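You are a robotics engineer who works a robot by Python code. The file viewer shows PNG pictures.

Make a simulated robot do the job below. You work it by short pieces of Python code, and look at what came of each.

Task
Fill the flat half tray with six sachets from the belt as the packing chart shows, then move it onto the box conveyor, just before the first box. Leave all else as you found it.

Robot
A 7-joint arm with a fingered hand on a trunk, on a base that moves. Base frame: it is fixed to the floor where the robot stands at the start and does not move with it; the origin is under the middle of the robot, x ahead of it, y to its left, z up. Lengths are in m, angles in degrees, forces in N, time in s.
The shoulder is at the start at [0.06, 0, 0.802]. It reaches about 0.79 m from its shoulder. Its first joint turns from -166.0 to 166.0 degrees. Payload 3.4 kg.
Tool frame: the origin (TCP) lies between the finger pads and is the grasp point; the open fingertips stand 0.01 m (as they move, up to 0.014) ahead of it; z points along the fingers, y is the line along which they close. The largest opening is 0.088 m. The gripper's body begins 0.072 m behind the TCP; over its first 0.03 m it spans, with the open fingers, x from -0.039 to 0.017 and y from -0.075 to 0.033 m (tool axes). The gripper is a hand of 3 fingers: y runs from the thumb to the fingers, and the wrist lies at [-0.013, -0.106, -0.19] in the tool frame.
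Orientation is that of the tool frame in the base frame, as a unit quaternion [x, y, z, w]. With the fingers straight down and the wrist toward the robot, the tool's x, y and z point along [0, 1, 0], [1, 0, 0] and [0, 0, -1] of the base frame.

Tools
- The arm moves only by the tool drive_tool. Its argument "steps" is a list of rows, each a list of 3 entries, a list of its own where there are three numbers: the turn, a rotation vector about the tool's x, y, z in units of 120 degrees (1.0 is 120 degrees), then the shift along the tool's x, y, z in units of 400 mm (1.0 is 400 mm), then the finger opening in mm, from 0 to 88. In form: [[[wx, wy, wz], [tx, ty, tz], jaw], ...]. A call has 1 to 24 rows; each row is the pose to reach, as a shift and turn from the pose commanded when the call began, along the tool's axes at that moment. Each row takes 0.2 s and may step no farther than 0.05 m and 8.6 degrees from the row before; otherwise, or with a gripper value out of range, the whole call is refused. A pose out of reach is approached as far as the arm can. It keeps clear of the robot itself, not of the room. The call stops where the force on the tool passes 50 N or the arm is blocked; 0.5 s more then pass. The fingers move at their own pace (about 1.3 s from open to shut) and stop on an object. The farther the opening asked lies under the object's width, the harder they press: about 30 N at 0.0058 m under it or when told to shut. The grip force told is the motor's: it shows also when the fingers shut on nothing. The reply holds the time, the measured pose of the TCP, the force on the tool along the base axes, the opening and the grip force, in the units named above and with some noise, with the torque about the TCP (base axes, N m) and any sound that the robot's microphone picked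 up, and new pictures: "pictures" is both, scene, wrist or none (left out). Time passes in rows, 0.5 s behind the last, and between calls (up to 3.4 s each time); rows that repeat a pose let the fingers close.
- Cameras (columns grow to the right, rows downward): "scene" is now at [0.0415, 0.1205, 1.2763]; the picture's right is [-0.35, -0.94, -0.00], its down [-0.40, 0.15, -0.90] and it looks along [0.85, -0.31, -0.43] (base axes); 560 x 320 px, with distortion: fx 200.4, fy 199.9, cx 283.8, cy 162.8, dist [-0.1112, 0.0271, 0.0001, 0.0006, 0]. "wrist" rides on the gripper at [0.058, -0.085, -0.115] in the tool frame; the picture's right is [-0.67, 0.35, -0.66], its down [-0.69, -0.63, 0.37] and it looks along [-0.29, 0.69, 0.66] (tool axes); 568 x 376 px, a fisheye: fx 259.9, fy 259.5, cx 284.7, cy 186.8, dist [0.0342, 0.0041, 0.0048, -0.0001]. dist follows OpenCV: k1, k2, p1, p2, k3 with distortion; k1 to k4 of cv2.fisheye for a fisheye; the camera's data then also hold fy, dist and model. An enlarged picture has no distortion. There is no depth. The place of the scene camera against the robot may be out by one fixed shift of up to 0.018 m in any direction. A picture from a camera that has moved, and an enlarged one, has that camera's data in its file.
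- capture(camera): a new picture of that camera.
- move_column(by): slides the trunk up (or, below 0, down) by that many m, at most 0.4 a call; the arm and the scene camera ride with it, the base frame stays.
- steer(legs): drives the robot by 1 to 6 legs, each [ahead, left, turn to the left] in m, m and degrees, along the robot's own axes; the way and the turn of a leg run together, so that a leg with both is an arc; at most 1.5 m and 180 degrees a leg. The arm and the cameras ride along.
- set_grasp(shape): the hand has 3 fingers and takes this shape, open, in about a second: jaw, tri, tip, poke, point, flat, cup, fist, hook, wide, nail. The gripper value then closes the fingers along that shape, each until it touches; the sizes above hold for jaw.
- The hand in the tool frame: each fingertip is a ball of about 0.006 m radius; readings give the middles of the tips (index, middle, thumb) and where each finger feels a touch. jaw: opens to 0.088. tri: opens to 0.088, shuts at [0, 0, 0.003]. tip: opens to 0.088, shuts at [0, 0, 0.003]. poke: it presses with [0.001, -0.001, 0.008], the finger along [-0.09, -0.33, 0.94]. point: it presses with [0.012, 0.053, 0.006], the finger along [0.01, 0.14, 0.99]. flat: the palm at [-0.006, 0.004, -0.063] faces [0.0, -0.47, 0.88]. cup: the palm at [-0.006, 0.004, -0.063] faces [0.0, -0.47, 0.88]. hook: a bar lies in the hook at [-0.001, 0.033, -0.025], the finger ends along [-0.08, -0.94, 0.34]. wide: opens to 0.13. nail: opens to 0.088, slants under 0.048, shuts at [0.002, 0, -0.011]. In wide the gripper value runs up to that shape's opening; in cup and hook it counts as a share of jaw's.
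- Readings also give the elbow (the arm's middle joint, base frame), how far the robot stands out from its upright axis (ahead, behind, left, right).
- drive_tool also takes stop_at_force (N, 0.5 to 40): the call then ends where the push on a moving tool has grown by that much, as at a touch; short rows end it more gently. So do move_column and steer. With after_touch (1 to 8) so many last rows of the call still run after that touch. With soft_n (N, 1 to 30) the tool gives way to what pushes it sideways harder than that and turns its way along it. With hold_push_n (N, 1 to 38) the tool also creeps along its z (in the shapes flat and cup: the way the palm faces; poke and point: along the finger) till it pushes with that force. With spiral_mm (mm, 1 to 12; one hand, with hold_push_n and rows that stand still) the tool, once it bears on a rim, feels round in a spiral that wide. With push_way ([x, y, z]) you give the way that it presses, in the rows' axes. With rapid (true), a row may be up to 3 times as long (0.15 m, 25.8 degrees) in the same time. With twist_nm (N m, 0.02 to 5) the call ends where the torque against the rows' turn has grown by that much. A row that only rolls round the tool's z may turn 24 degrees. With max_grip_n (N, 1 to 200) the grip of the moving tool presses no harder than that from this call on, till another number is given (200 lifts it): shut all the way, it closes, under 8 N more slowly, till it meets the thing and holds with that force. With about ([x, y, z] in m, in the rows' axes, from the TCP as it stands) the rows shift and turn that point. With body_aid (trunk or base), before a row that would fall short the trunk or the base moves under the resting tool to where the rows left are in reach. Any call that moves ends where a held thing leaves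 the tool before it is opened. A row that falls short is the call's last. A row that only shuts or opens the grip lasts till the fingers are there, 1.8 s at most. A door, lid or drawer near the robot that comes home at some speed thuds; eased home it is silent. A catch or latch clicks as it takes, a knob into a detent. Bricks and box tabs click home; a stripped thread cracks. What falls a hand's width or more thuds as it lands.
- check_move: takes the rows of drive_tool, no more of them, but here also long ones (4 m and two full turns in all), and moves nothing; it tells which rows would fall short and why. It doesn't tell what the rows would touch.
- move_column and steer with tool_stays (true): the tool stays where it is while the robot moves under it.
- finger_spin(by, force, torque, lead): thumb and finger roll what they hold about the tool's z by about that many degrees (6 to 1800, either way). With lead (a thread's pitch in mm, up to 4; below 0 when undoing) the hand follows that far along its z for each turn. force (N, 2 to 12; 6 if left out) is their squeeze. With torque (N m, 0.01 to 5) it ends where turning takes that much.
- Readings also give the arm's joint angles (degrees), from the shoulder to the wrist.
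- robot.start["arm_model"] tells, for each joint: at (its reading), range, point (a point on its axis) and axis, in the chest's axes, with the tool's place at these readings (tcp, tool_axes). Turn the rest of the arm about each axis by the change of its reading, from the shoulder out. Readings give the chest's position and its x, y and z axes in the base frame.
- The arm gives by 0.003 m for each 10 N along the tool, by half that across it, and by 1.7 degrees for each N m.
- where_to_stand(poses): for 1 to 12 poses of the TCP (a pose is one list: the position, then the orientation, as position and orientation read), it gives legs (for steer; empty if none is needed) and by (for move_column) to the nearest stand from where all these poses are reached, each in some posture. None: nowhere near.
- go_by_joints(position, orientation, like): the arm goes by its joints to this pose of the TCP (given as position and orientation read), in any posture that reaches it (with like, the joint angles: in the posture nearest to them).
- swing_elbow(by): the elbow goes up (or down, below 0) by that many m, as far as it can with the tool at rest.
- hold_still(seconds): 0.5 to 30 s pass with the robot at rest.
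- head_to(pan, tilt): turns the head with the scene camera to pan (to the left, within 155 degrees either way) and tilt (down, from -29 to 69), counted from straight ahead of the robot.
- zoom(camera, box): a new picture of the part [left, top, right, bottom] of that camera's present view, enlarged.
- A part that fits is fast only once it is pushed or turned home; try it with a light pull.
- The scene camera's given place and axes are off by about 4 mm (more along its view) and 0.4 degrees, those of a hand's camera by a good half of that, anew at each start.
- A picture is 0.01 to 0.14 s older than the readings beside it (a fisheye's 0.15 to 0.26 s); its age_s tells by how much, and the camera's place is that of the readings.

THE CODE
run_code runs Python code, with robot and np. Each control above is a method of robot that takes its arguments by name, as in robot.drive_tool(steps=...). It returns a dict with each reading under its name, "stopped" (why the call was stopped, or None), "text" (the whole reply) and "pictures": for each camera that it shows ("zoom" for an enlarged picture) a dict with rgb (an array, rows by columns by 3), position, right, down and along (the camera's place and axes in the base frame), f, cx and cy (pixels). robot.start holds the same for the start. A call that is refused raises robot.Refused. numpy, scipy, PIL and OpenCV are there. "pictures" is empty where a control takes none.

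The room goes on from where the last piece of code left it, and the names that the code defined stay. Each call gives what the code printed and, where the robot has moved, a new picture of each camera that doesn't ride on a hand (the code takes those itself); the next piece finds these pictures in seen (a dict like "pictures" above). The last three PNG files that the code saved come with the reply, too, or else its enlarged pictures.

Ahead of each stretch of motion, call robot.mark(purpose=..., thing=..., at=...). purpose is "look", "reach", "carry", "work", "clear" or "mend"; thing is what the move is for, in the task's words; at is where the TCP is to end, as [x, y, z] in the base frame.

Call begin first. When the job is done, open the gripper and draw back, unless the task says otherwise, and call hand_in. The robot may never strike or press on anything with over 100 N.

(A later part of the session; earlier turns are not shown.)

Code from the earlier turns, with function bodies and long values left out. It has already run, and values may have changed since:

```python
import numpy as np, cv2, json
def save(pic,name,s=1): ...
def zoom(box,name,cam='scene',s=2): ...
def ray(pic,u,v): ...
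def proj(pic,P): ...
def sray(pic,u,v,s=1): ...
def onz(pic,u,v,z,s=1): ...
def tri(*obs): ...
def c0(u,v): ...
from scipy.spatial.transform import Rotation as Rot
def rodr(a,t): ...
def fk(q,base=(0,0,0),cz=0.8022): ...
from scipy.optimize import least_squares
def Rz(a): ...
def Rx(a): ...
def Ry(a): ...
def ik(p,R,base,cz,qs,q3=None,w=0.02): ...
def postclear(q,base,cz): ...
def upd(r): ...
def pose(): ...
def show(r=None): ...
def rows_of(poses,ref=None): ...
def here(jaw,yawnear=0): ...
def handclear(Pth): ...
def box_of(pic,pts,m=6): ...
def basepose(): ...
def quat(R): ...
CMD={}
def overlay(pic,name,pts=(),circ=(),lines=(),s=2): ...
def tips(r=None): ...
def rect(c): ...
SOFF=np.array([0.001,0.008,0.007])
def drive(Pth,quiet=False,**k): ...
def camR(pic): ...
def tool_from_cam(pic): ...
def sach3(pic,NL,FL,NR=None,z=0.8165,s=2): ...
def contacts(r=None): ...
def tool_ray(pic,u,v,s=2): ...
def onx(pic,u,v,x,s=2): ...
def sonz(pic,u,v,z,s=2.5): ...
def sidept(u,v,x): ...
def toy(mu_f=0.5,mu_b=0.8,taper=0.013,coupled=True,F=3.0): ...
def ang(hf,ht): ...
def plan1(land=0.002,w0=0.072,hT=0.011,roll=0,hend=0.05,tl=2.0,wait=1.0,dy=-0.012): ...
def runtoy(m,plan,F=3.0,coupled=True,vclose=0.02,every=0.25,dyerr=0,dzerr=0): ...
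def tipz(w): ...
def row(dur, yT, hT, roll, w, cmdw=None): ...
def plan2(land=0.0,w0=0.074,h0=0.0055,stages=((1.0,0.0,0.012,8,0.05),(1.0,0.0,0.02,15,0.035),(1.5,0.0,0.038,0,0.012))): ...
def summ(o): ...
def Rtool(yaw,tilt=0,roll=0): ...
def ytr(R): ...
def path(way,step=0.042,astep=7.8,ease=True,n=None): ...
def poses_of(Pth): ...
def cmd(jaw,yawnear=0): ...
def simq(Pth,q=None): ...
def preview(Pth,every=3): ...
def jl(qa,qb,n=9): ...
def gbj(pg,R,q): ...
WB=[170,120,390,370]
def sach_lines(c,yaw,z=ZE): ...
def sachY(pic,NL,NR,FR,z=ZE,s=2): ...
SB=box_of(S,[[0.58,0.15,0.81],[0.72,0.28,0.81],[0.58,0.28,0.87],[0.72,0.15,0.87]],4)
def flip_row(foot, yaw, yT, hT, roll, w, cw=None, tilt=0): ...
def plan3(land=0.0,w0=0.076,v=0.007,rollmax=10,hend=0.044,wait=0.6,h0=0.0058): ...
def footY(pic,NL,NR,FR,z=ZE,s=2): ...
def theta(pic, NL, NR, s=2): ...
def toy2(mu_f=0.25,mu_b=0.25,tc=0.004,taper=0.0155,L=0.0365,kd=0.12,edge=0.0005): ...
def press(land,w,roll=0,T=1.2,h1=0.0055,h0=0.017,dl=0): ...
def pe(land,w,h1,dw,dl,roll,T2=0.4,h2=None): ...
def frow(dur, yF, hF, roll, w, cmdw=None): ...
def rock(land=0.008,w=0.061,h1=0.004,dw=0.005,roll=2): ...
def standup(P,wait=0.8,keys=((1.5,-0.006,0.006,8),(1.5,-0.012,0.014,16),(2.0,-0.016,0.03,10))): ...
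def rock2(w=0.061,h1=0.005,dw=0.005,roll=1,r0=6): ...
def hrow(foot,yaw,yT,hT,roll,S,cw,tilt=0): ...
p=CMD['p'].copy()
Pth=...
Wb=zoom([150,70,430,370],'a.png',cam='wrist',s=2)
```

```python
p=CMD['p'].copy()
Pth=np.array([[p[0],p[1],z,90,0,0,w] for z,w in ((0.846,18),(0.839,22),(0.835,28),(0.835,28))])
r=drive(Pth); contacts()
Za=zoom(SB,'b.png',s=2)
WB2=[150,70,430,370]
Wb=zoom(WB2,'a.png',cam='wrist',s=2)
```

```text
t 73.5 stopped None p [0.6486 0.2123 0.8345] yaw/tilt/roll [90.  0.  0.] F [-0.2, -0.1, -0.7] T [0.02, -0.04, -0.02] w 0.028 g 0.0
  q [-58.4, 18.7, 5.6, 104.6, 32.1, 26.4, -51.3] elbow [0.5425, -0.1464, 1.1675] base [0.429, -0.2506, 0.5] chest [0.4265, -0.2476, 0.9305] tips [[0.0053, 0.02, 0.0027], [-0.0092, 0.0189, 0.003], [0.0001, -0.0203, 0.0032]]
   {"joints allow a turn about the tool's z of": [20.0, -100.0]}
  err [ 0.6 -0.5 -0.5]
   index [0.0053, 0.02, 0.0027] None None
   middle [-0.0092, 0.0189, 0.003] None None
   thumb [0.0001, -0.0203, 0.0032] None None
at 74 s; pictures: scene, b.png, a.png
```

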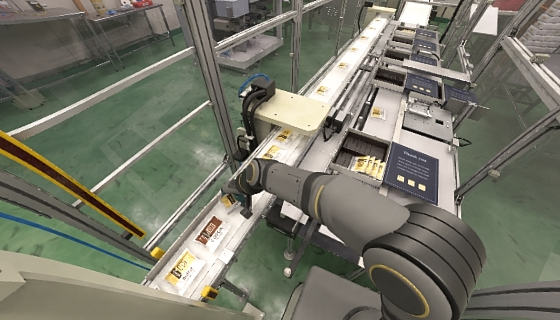

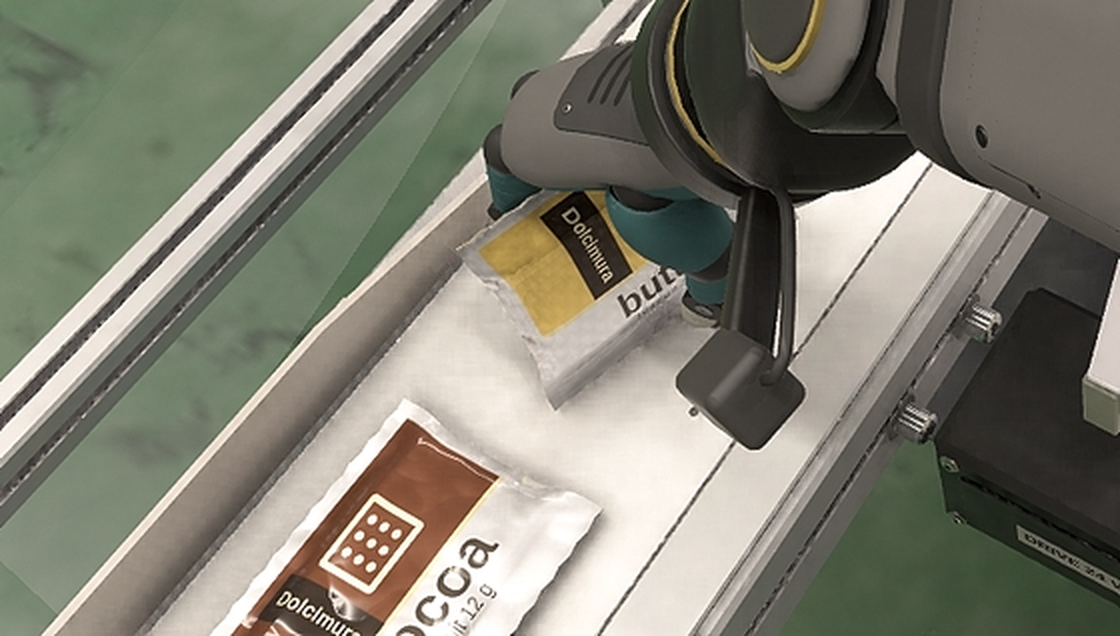

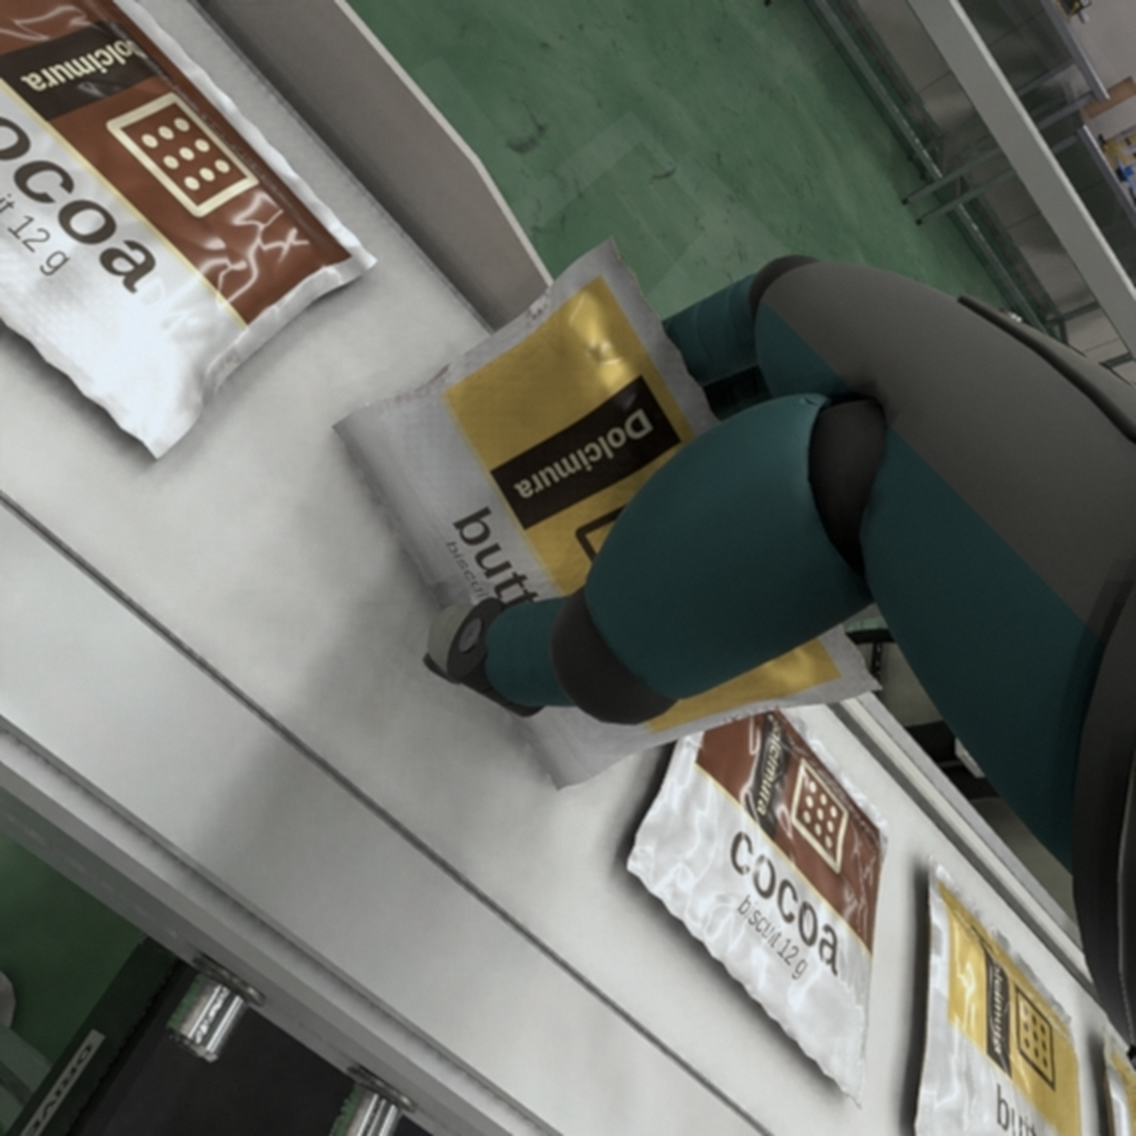

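```python
SW,SL=0.0932,0.0728
SC={'FN':(-SW/2,0,0),'FF':(SW/2,0,0),'TN':(-SW/2,SL,0),'TF':(SW/2,SL,0),'icon':(0.0066,0.0485,0.0063)}  # sachet frame: origin mid-foot, y to the top end, z printed side
def pnp(obs,guess,verbose=True):
    # obs: list of (pic,key,u,v,s); guess: (origin, yaw, lean)
    def RT(x): return Rz(x[3])@Rx(x[4])@Ry(x[5]) ,x[:3]
    def f(x):
        R,t=RT(x); e=[]
        for pic,k,u,v,s in obs:
            o,d=sray(pic,u,v,s); P=t+R@np.array(SC[k])-o; e+=list((P-d*(P@d))*1000)
        return e
    s=least_squares(f,[*guess[0],guess[1],guess[2],0],x_scale=[.001]*3+[1]*3); R,t=RT(s.x)
    if verbose: print('foot',t.round(4),'yaw %.1f lean %.1f skew %.1f'%tuple(s.x[3:]),'rms',np.sqrt(np.mean(np.square(s.fun))).round(2),'edge z',[(t+R@np.array(SC[k]))[2].round(4) for k in ('FN','FF')])
    return t,R
def sc(z): return dict(z,position=z['position']+SOFF)
t,R=pnp([(Wb,'TN',612,237,2),(Wb,'FN',332,427,2),(Wb,'FF',561,788,2),(Wb,'TF',881,690,2)],([0.65,0.2,0.81],-20,60))
print(np.array(tips()))
```

```text
foot [0.6512 0.2096 0.8104] yaw -19.2 lean 74.4 skew 0.6 rms 0.12 edge z [np.float64(0.8105), np.float64(0.8103)]
[[0.6433 0.2323 0.8318]
 [0.6578 0.2312 0.8315]
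 [0.6485 0.192  0.8313]]
at 74 s; pictures: none, as the robot has not moved
```

```python
Pth=np.array([[0.650,y,z,yaw,0,0,w] for y,z,yaw,w in ((0.214,0.840,88,24),(0.215,0.846,86,20),(0.216,0.851,85,17),(0.216,0.852,85,17),(0.216,0.852,85,0),(0.216,0.852,85,0))])
r=drive(Pth,max_grip_n=7); contacts()
Za=zoom(SB,'b.png',s=2)
Wb=zoom(WB2,'a.png',cam='wrist',s=2)
```

```text
t 75.8 stopped None p [0.6506 0.2165 0.8513] yaw/tilt/roll [85.1 -0.   0.1] F [-0.4, 0.3, -0.3] T [0.03, 0.0, -0.01] w 0.0032 g 6.8
  q [-63.1, 17.1, 1.5, 103.3, 26.2, 26.9, -40.2] elbow [0.5342, -0.1508, 1.1694] base [0.429, -0.2506, 0.5] chest [0.4265, -0.2476, 0.9305] tips [[0.0053, 0.0073, 0.0037], [-0.0106, 0.007, 0.0048], [-0.0011, -0.0112, 0.003]]
   {'mean force': [-0.07, -0.21, 0.6], 'touch': [[0.0047, 0.0038, 0.0043], [-0.009, 0.0017, 0.0036], [-0.0006, -0.0064, 0.0032]], "joints allow a turn about the tool's z of": [10.0, -100.0]}
  err [ 0.6  0.5 -0.7]
   index [0.0053, 0.0073, 0.0037] [0.0047, 0.0038, 0.0043] [-0.6 -3.5  0.6]
   middle [-0.0106, 0.007, 0.0048] [-0.009, 0.0017, 0.0036] [ 1.6 -5.3 -1.2]
   thumb [-0.0011, -0.0112, 0.003] [-0.0006, -0.0064, 0.0032] [0.5 4.8 0.2]
at 76 s; pictures: scene, b.png, a.png
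```

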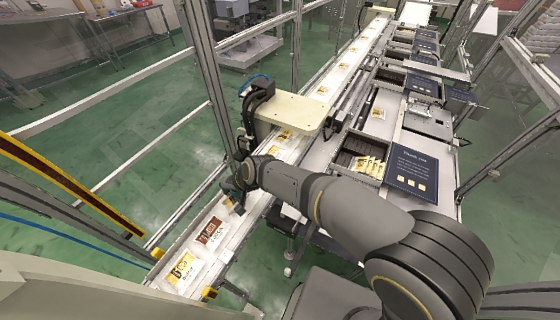

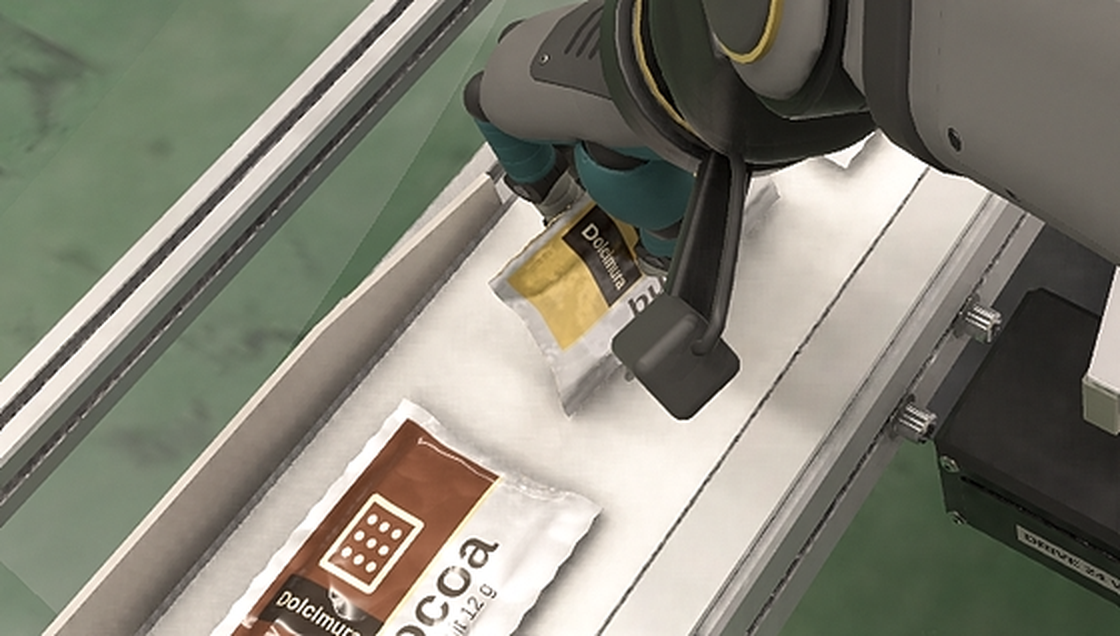

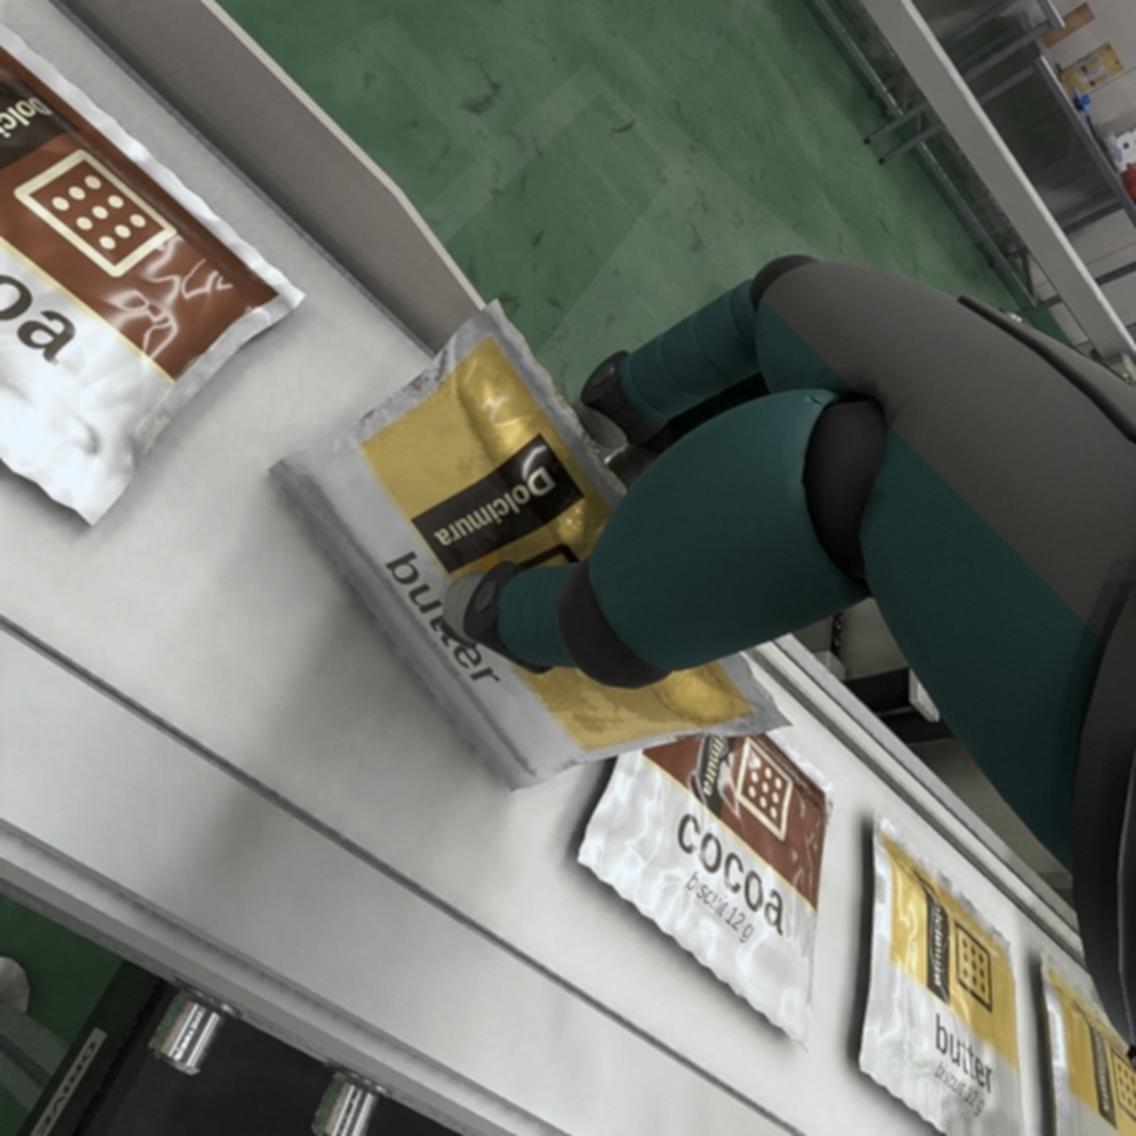

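```python
t,R=pnp([(Wb,'TN',494,300,2),(Wb,'FN',268,471,2),(Wb,'FF',511,790,2),(Wb,'TF',794,725,2)],([0.65,0.2,0.81],-10,85))
def inhand(pic,t,R):
    p,Rt=tool_from_cam(pic); return Rt.T@(t-p),Rt.T@R
ih=inhand(Wb,t,R); print(ih)
robot.mark(purpose="carry",thing="butter sachet (1)",at=[0.765,-0.405,0.80])
Pth=path([cmd(0,90),[0.653,0.205,0.885,82,0,0,0],[0.70,0.08,0.915,45,0,0,0],[0.755,-0.10,0.915,-15,0,0,0],[0.77,-0.25,0.905,-65,0,0,0]])
preview(Pth)
Pth2=path([list(Pth[-1]),[0.768,-0.35,0.885,-85,0,5,0],[0.765,-0.39,0.86,-93,0,10,0]])
Q=simq(np.vstack([Pth,Pth2])); print(Q[-1].round(0))
```

```text
foot [0.6534 0.2092 0.8116] yaw -16.3 lean 81.3 skew -2.1 rms 0.18 edge z [np.float64(0.8114), np.float64(0.8119)]
(array([-0.0039, -0.0072,  0.042 ]), array([[-0.9726, -0.0332,  0.23  ],
       [-0.2324,  0.1434, -0.962 ],
       [-0.001 , -0.9891, -0.1471]]))
    1 [ 0.651  0.21   0.874 83.482  0.     0.   ] [-65.  14.  -0. 103.  23.  29. -36.] [ 0.53 -0.16  1.18] [0.299 0.234 0.256 0.188]
    4 [ 0.68   0.134  0.91  61.297  0.     0.   ] [-68.  -3.  -7. 116.  -1.  30.   1.] [ 0.5  -0.23  1.19] [0.352 0.25  0.255 0.193]
    7 [ 0.707  0.059  0.915 38.264  0.     0.   ] [-60. -14.  -2. 126. -22.  34.  35.] [ 0.47 -0.27  1.19] [0.367 0.266 0.267 0.216]
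    10 [ 0.732 -0.011  0.915 15.231  0.     0.   ] [-50. -20.   2. 132. -32.  42.  57.] [ 0.45 -0.29  1.19] [0.367 0.285 0.285 0.253]
    13 [ 0.751 -0.079  0.915 -7.801  0.     0.   ] [-42. -23.   4. 134. -37.  52.  73.] [ 0.43 -0.29  1.18] [0.367 0.307 0.31  0.303]
    16 [  0.762  -0.148   0.914 -30.834   0.      0.   ] [-35. -24.   3. 135. -39.  60.  86.] [ 0.43 -0.29  1.18] [0.367 0.332 0.342 0.361]
    19 [  0.769  -0.217   0.908 -53.867   0.      0.   ] [-27. -22.   0. 134. -40.  67.  97.] [ 0.43 -0.28  1.19] [0.367 0.357 0.388 0.431]
    21 [  0.77   -0.25    0.905 -65.      0.      0.   ] [-23. -20.  -2. 133. -41.  70. 102.] [ 0.44 -0.27  1.19] [0.367 0.367 0.415 0.467]
every row is in reach
fingertips at the last pose, as now bent (base frame): [[0.777, -0.254, 0.901], [0.764, -0.261, 0.902], [0.764, -0.24, 0.902]]
[ -9. -10. -23. 129. -36.  60.  98.]
at 76 s; pictures: scene
```

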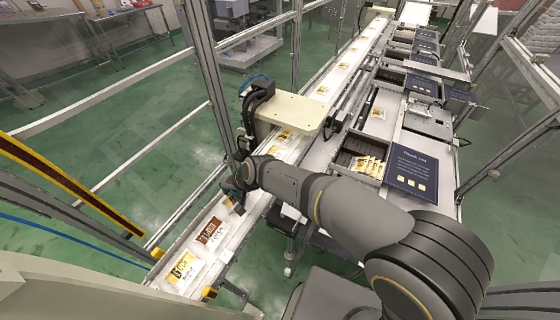

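```python
r=drive(np.array([[0.650,0.216,0.858,85,0,0,0],[0.651,0.214,0.872,84.5,0,0,0],[0.653,0.209,0.886,83,0,0,0]])); contacts()
Wb=zoom(WB2,'a.png',cam='wrist',s=2)
```

```text
t 76.9 stopped None p [0.6528 0.2078 0.8859] yaw/tilt/roll [82.9 -0.   0.3] F [0.3, -0.1, -0.5] T [0.01, 0.01, -0.04] w 0.0034 g 6.9
  q [-64.7, 12.6, -0.7, 102.3, 21.5, 31.4, -33.4] elbow [0.5249, -0.1671, 1.1786] base [0.429, -0.2506, 0.5] chest [0.4265, -0.2476, 0.9305] tips [[0.0053, 0.0073, 0.0037], [-0.0083, 0.0059, 0.0029], [-0.0002, -0.0098, 0.0022]]
   {'touch': [[0.0049, 0.0033, 0.0026], [-0.0088, 0.0017, 0.0025], [-0.0008, -0.0065, 0.0034]], "joints allow a turn about the tool's z of": [140.0, -100.0]}
  err [-0.2 -1.2 -0.1]
   index [0.0053, 0.0073, 0.0037] [0.0049, 0.0033, 0.0026] [-0.4 -4.  -1.1]
   middle [-0.0083, 0.0059, 0.0029] [-0.0088, 0.0017, 0.0025] [-0.5 -4.2 -0.4]
   thumb [-0.0002, -0.0098, 0.0022] [-0.0008, -0.0065, 0.0034] [-0.6  3.3  1.2]
at 77 s; pictures: scene, a.png
```

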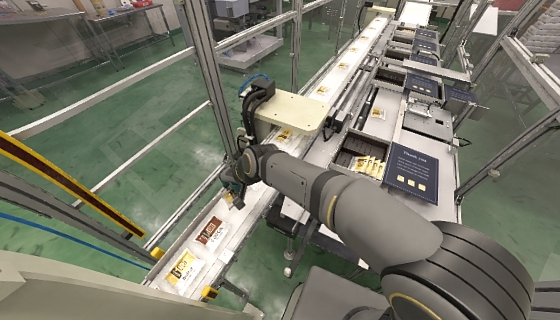

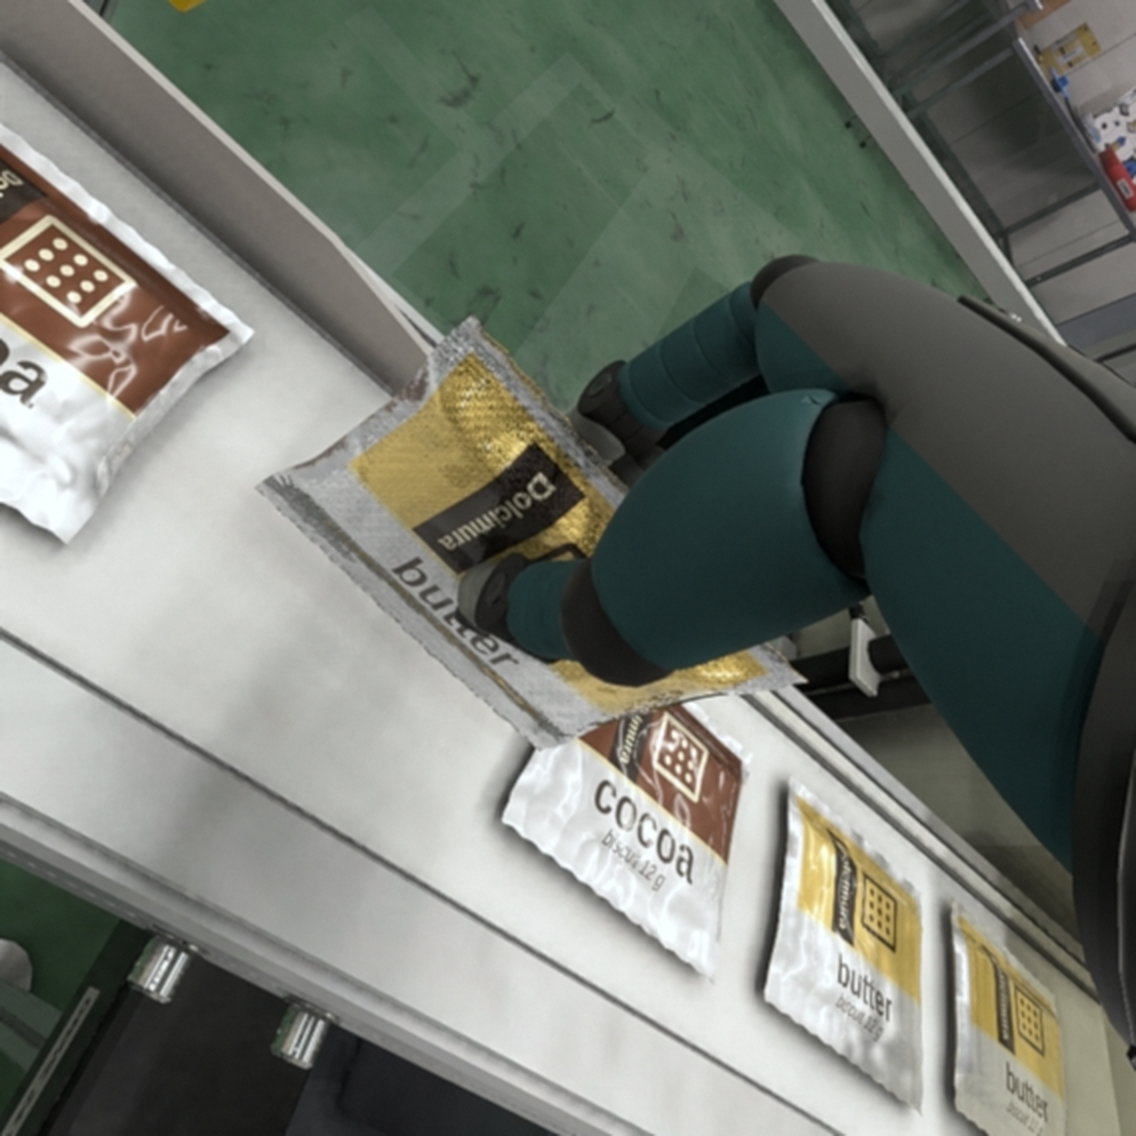

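```python
def held(pic,TN,FN,FF,TF,s=2):
    p,Rt=tool_from_cam(pic)
    g=p+Rt@[0,0,0.042]; e=Rot.from_matrix(Rt@np.array([[-1,0,0],[0,0,-1],[0,-1,0.]])).as_euler('ZXY',degrees=True)
    obs=[(pic,k,*uv,s) for k,uv in (('TN',TN),('FN',FN),('FF',FF),('TF',TF)) if uv is not None]
    # solve in the tool frame to stay clear of angle singularities
    R0=np.array([[-1,0,0],[0,0,-1],[0,-1,0.]])
    def f(x):
        R=Rot.from_rotvec(x[3:]).as_matrix()@R0; e=[]
        for pic_,k,u,v,s_ in obs:
            o,d=tool_ray(pic_,u,v,s_); P=x[:3]+R@np.array(SC[k])-o; e+=list((P-d*(P@d))*1000)
        return e
    so=least_squares(f,[0,0,0.042,0,0,0],x_scale=[.001]*3+[.02]*3); R=Rot.from_rotvec(so.x[3:]).as_matrix()@R0
    print('in hand: foot',so.x[:3].round(4),'rotvec',np.degrees(so.x[3:]).round(1),'rms',np.sqrt(np.mean(np.square(so.fun))).round(2))
    return so.x[:3],R
ih=held(Wb,(472,315),(255,487),(538,749),(808,682))
Pth=path([cmd(0,90),[0.73,0.07,0.91,45,0,0,0],[0.80,-0.10,0.91,-15,0,0,0],[0.785,-0.25,0.905,-65,0,0,0]])
print(robot.check_move(steps=rows_of(poses_of(Pth),(CMD['p'],CMD['R'])))['text'][:200])
r=drive(Pth); contacts()
WT1=robot.capture(camera='wrist')['pictures']['wrist']; save(WT1,'a.png',2)
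```

```text
in hand: foot [-0.0051 -0.0042  0.0408] rotvec [6.2 0.4 2.6] rms 0.2
every row is in reach
fingertips at the last pose, as now bent (base frame): [[0.792, -0.254, 0.901], [0.779, -0.259, 0.902], [0.78, -0.241, 0.903]]
t 81.4 stopped None p [ 0.786  -0.2522  0.9045] yaw/tilt/roll [-64.9   0.2  -0.2] F [-0.5, -0.1, -0.4] T [0.0, 0.05, 0.01] w 0.0031 g 6.7
  q [-22.8, -16.3, -2.9, 130.5, -41.3, 68.3, 102.0] elbow [0.4504, -0.2658, 1.19] base [0.429, -0.2506, 0.5] chest [0.4257, -0.2481, 0.9313] tips [[0.0064, 0.0071, 0.0039], [-0.0083, 0.0059, 0.0029], [0.0012, -0.0098, 0.0023]]
   {'touch': [[0.005, 0.003, 0.0042], [-0.0094, 0.0021, 0.0036], [0.0017, -0.0055, 0.0026]], "joints allow a turn about the tool's z of": [110.0, -270.0]}
  err [ 1.  -2.2 -0.5]
   index [0.0064, 0.0071, 0.0039] [0.005, 0.003, 0.0042] [-1.4 -4.1  0.3]
   middle [-0.0083, 0.0059, 0.0029] [-0.0094, 0.0021, 0.0036] [-1.1 -3.8  0.7]
   thumb [0.0012, -0.0098, 0.0023] [0.0017, -0.0055, 0.0026] [0.5 4.3 0.3]
at 81 s; pictures: scene, a.png
```

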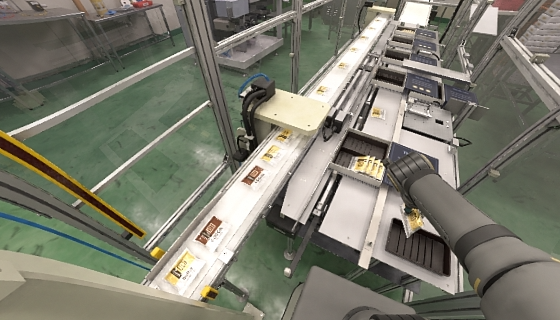

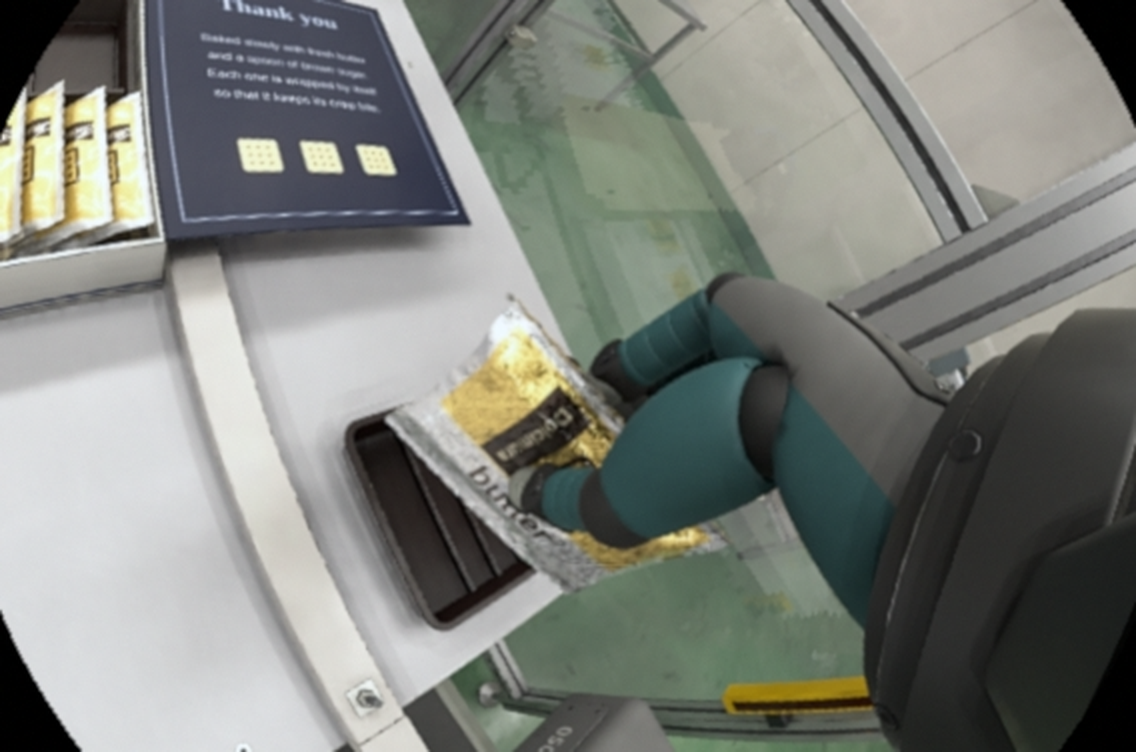

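```python
WT1z=zoom([150,190,300,365],'a.png',cam='wrist',s=2)
S=robot.capture(camera='scene')['pictures']['scene']
ZT1=zoom([378,200,462,282],'b.png',s=2.5)
Wb=zoom(WB2,'c.png',cam='wrist',s=2)
```

```text
at 81 s; pictures: a.png, b.png, c.png
```

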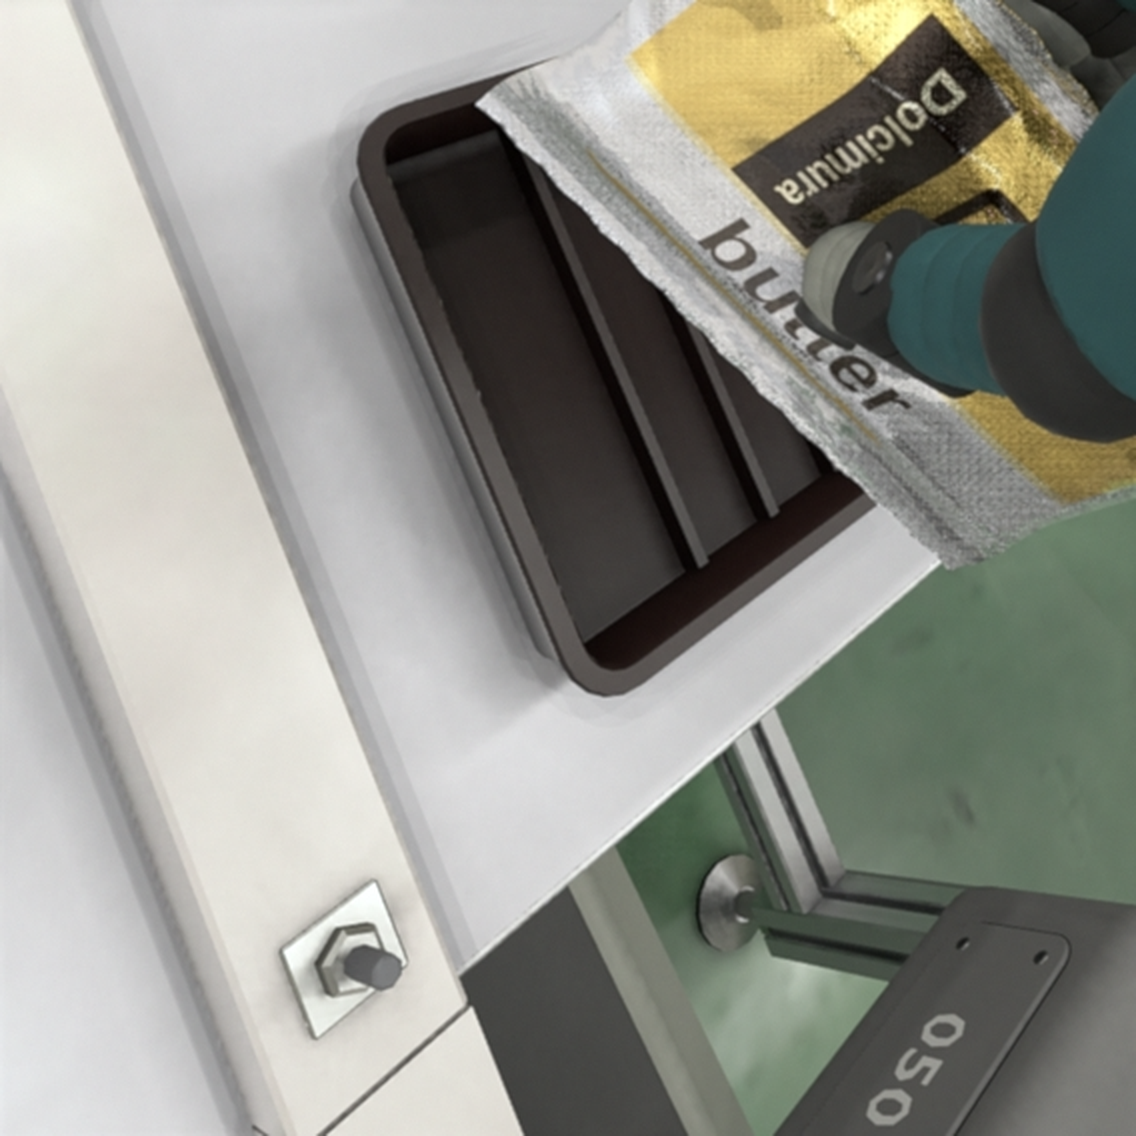

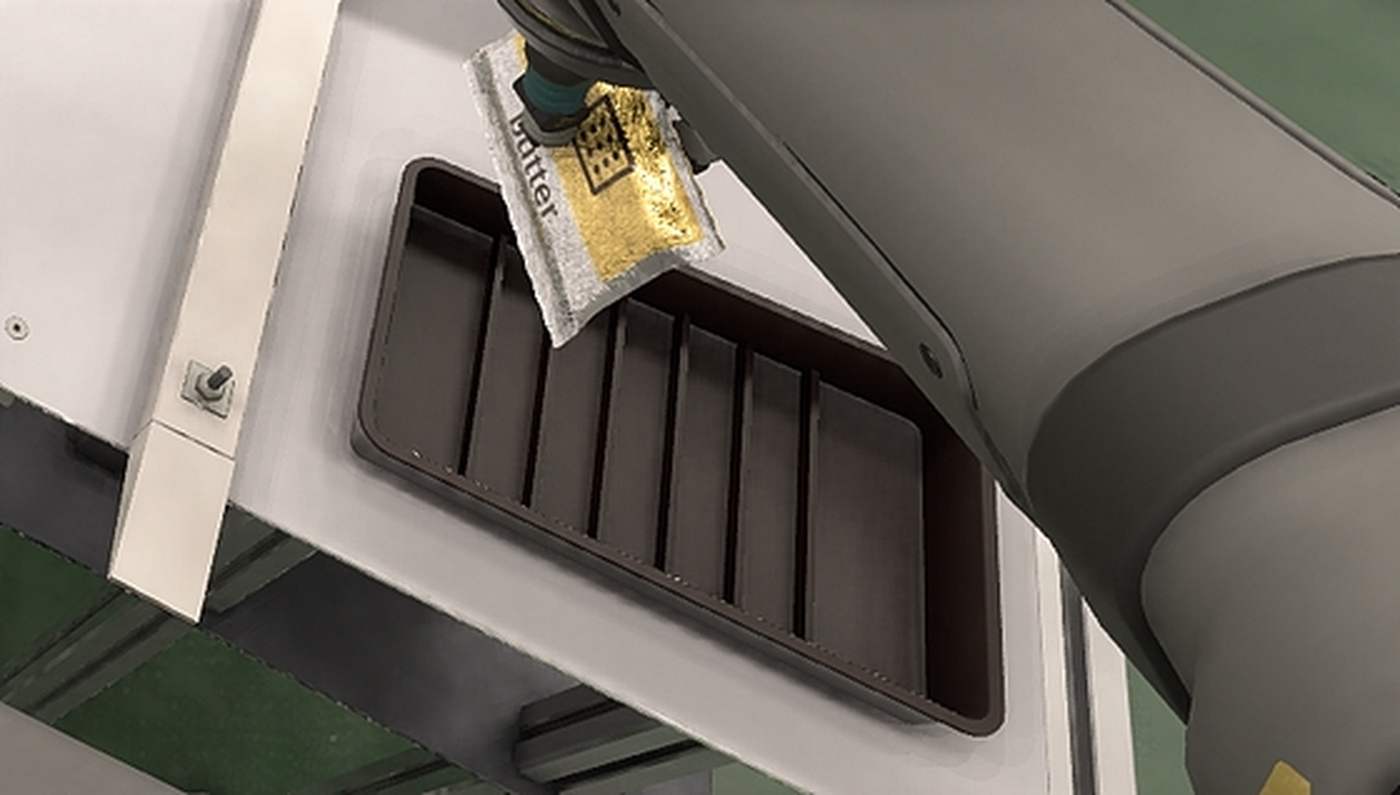

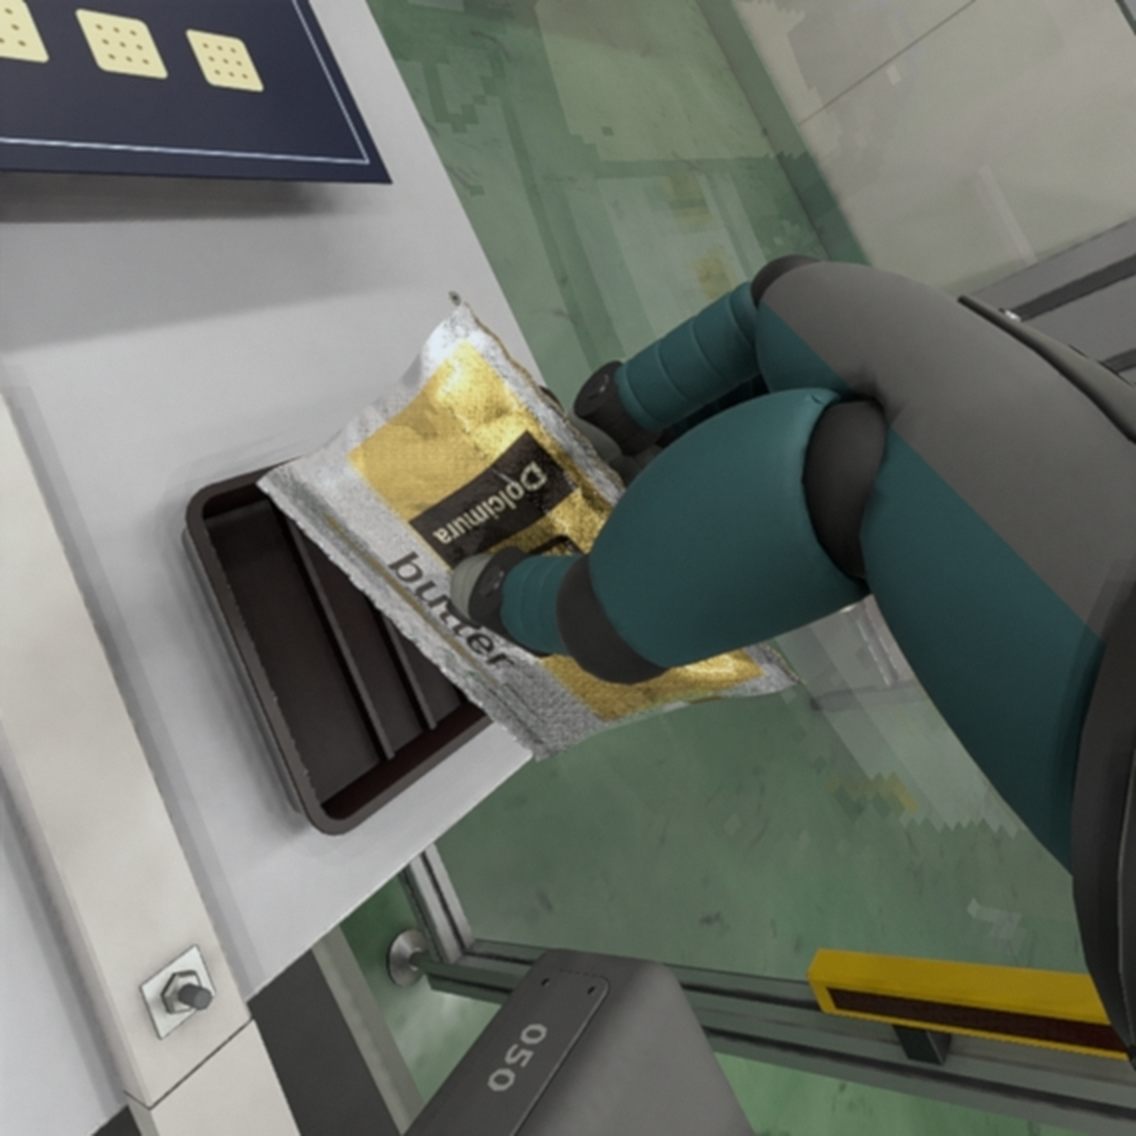

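```python
import inspect
import os
print(os.getcwd(), os.listdir('.')[-10:])
save(WT1z,'a1.png',2); save(ZT1,'a2.png',2.5); save(WT1,'a3.png',2)
print(WT1z['rgb'].shape, ZT1['rgb'].shape, WT1['rgb'].shape)
print({k:(v if k!='rgb' else None) for k,v in WT1z.items()})
```

```text
/workdir/runs/start0 ['now.json', '.link', '.new', 'a.png', '.mark', 'c.png', '.shown', 'printed.txt', 'pics', 'b.png']
(568, 568, 3) (318, 560, 3) (376, 568, 3)
{'position': array([ 0.801 , -0.1486,  1.0188]), 'right': array([-0.4603, -0.5988,  0.6553]), 'down': array([-0.8869,  0.2777, -0.3693]), 'along': array([ 0.0392, -0.7512, -0.659 ]), 'f': 650.5, 'cx': 478.8, 'cy': -8.3, 'age_s': 0.22, 'rgb': None}
at 81 s; pictures: a1.png, a2.png, a3.png
```

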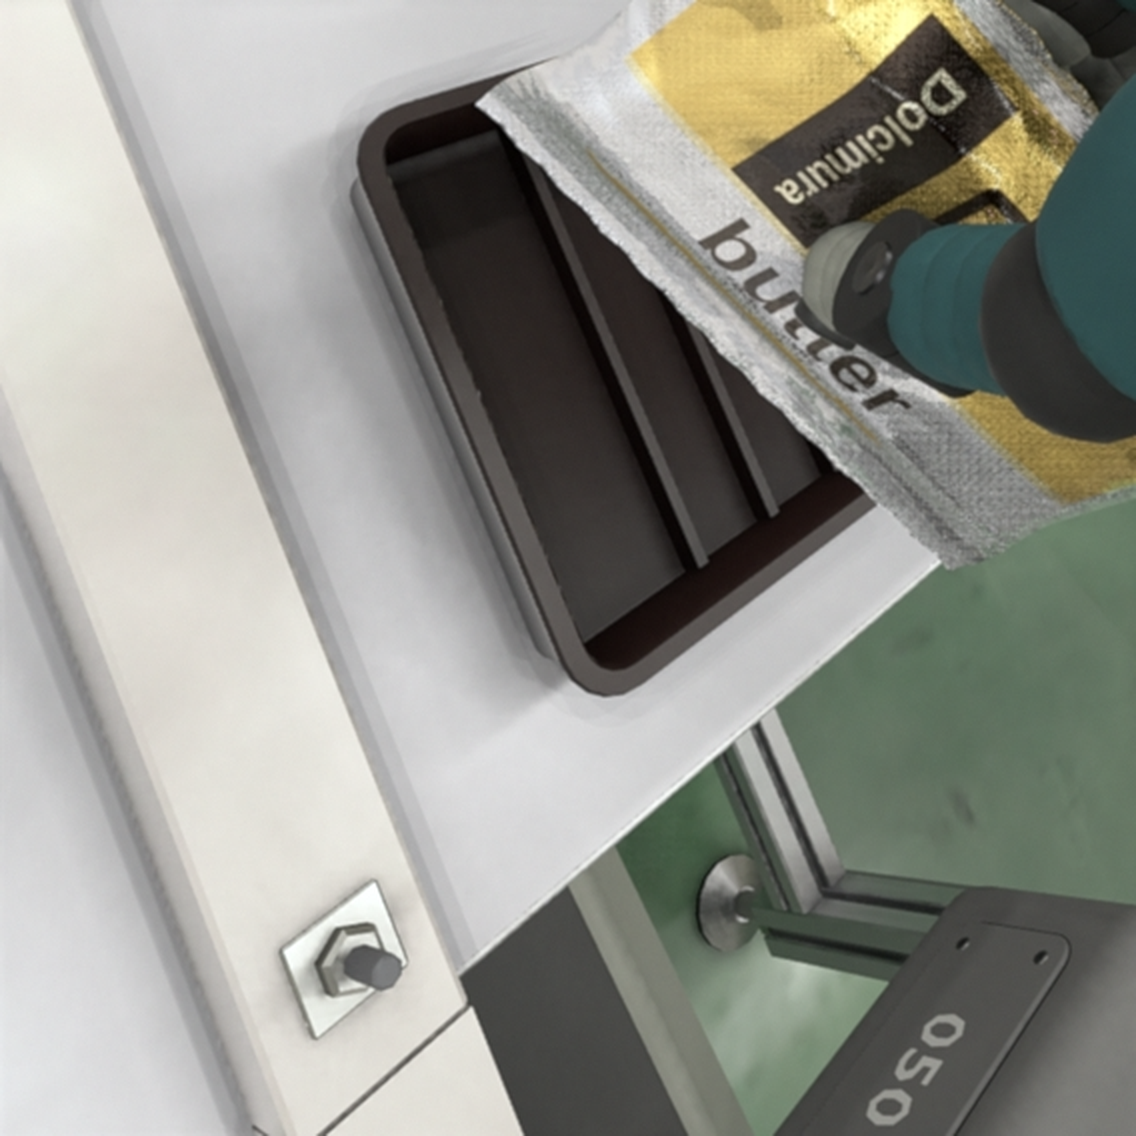

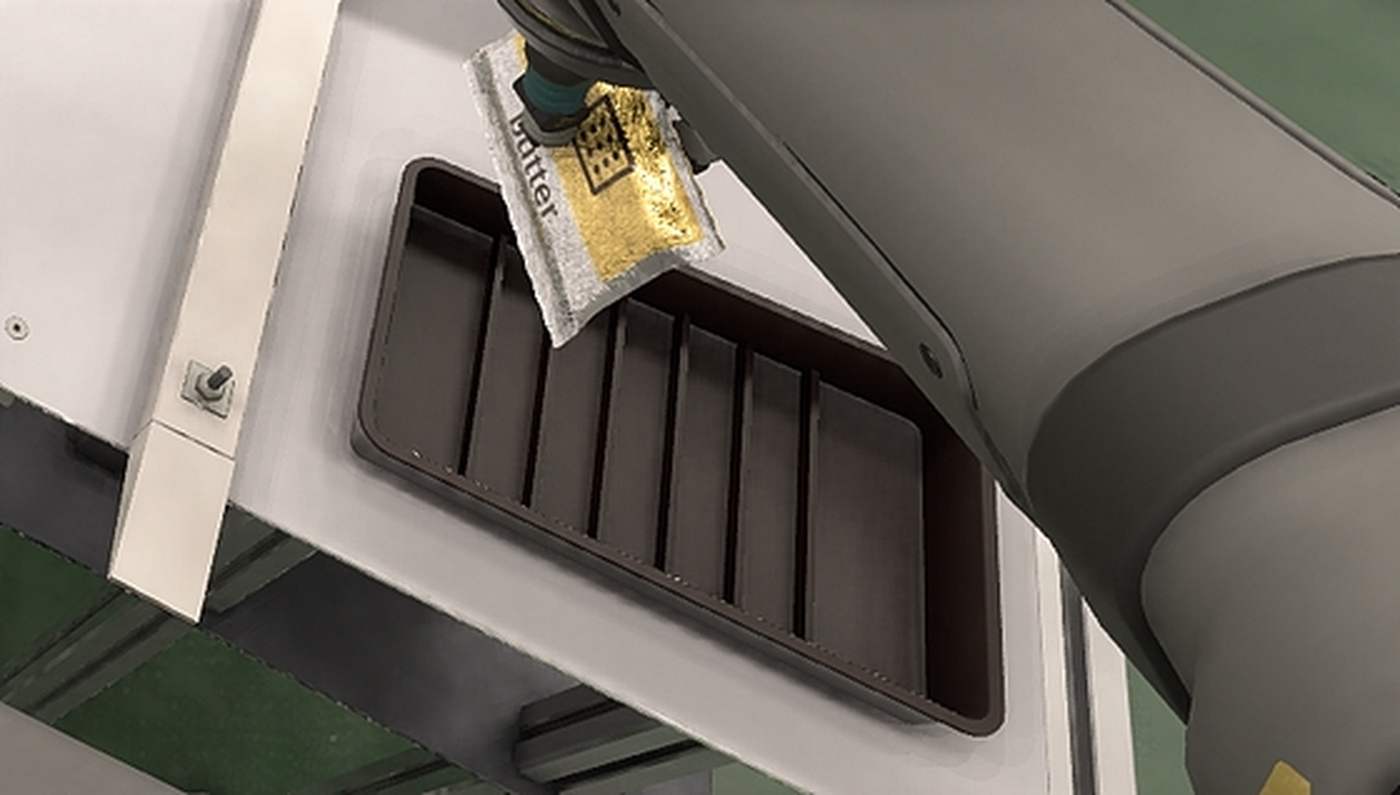

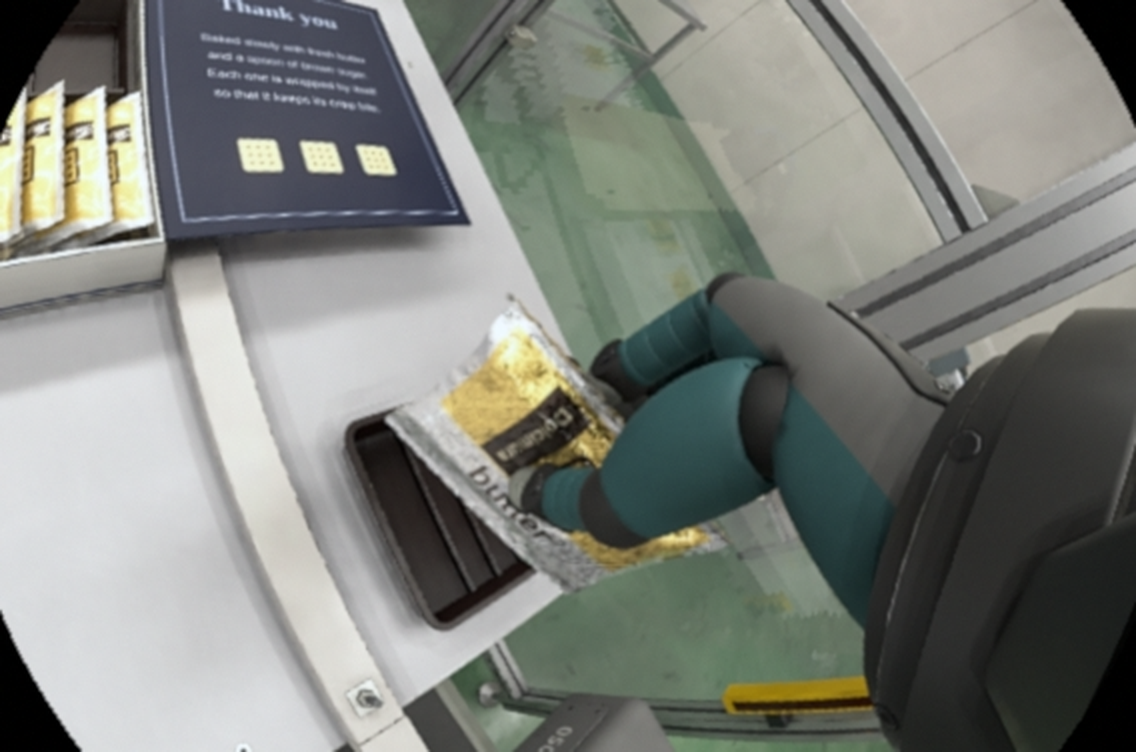

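```python
Wb=zoom(WB2,'a1.png',cam='wrist',s=2)
show(); contacts()
print(SC)
ft,Rh=held(Wb,(463,303),(256,484),(533,760),(801,682))
```

```text
t 81.4 stopped None p [ 0.786  -0.2522  0.9045] yaw/tilt/roll [-64.9   0.2  -0.2] F [-0.5, -0.1, -0.4] T [0.0, 0.05, 0.01] w 0.0031 g 6.7
  q [-22.8, -16.3, -2.9, 130.5, -41.3, 68.3, 102.0] elbow [0.4504, -0.2658, 1.19] base [0.429, -0.2506, 0.5] chest [0.4257, -0.2481, 0.9313] tips [[0.0064, 0.0071, 0.0039], [-0.0083, 0.0059, 0.0029], [0.0012, -0.0098, 0.0023]]
   {'touch': [[0.005, 0.003, 0.0042], [-0.0094, 0.0021, 0.0036], [0.0017, -0.0055, 0.0026]], "joints allow a turn about the tool's z of": [110.0, -270.0]}
   index [0.0064, 0.0071, 0.0039] [0.005, 0.003, 0.0042] [-1.4 -4.1  0.3]
   middle [-0.0083, 0.0059, 0.0029] [-0.0094, 0.0021, 0.0036] [-1.1 -3.8  0.7]
   thumb [0.0012, -0.0098, 0.0023] [0.0017, -0.0055, 0.0026] [0.5 4.3 0.3]
{'FN': (-0.0466, 0, 0), 'FF': (0.0466, 0, 0), 'TN': (-0.0466, 0.0728, 0), 'TF': (0.0466, 0.0728, 0), 'icon': (0.0066, 0.0485, 0.0063)}
in hand: foot [-0.0049 -0.0046  0.0421] rotvec [ 7.4 -1.3  6. ] rms 0.21
at 81 s; pictures: a1.png
```

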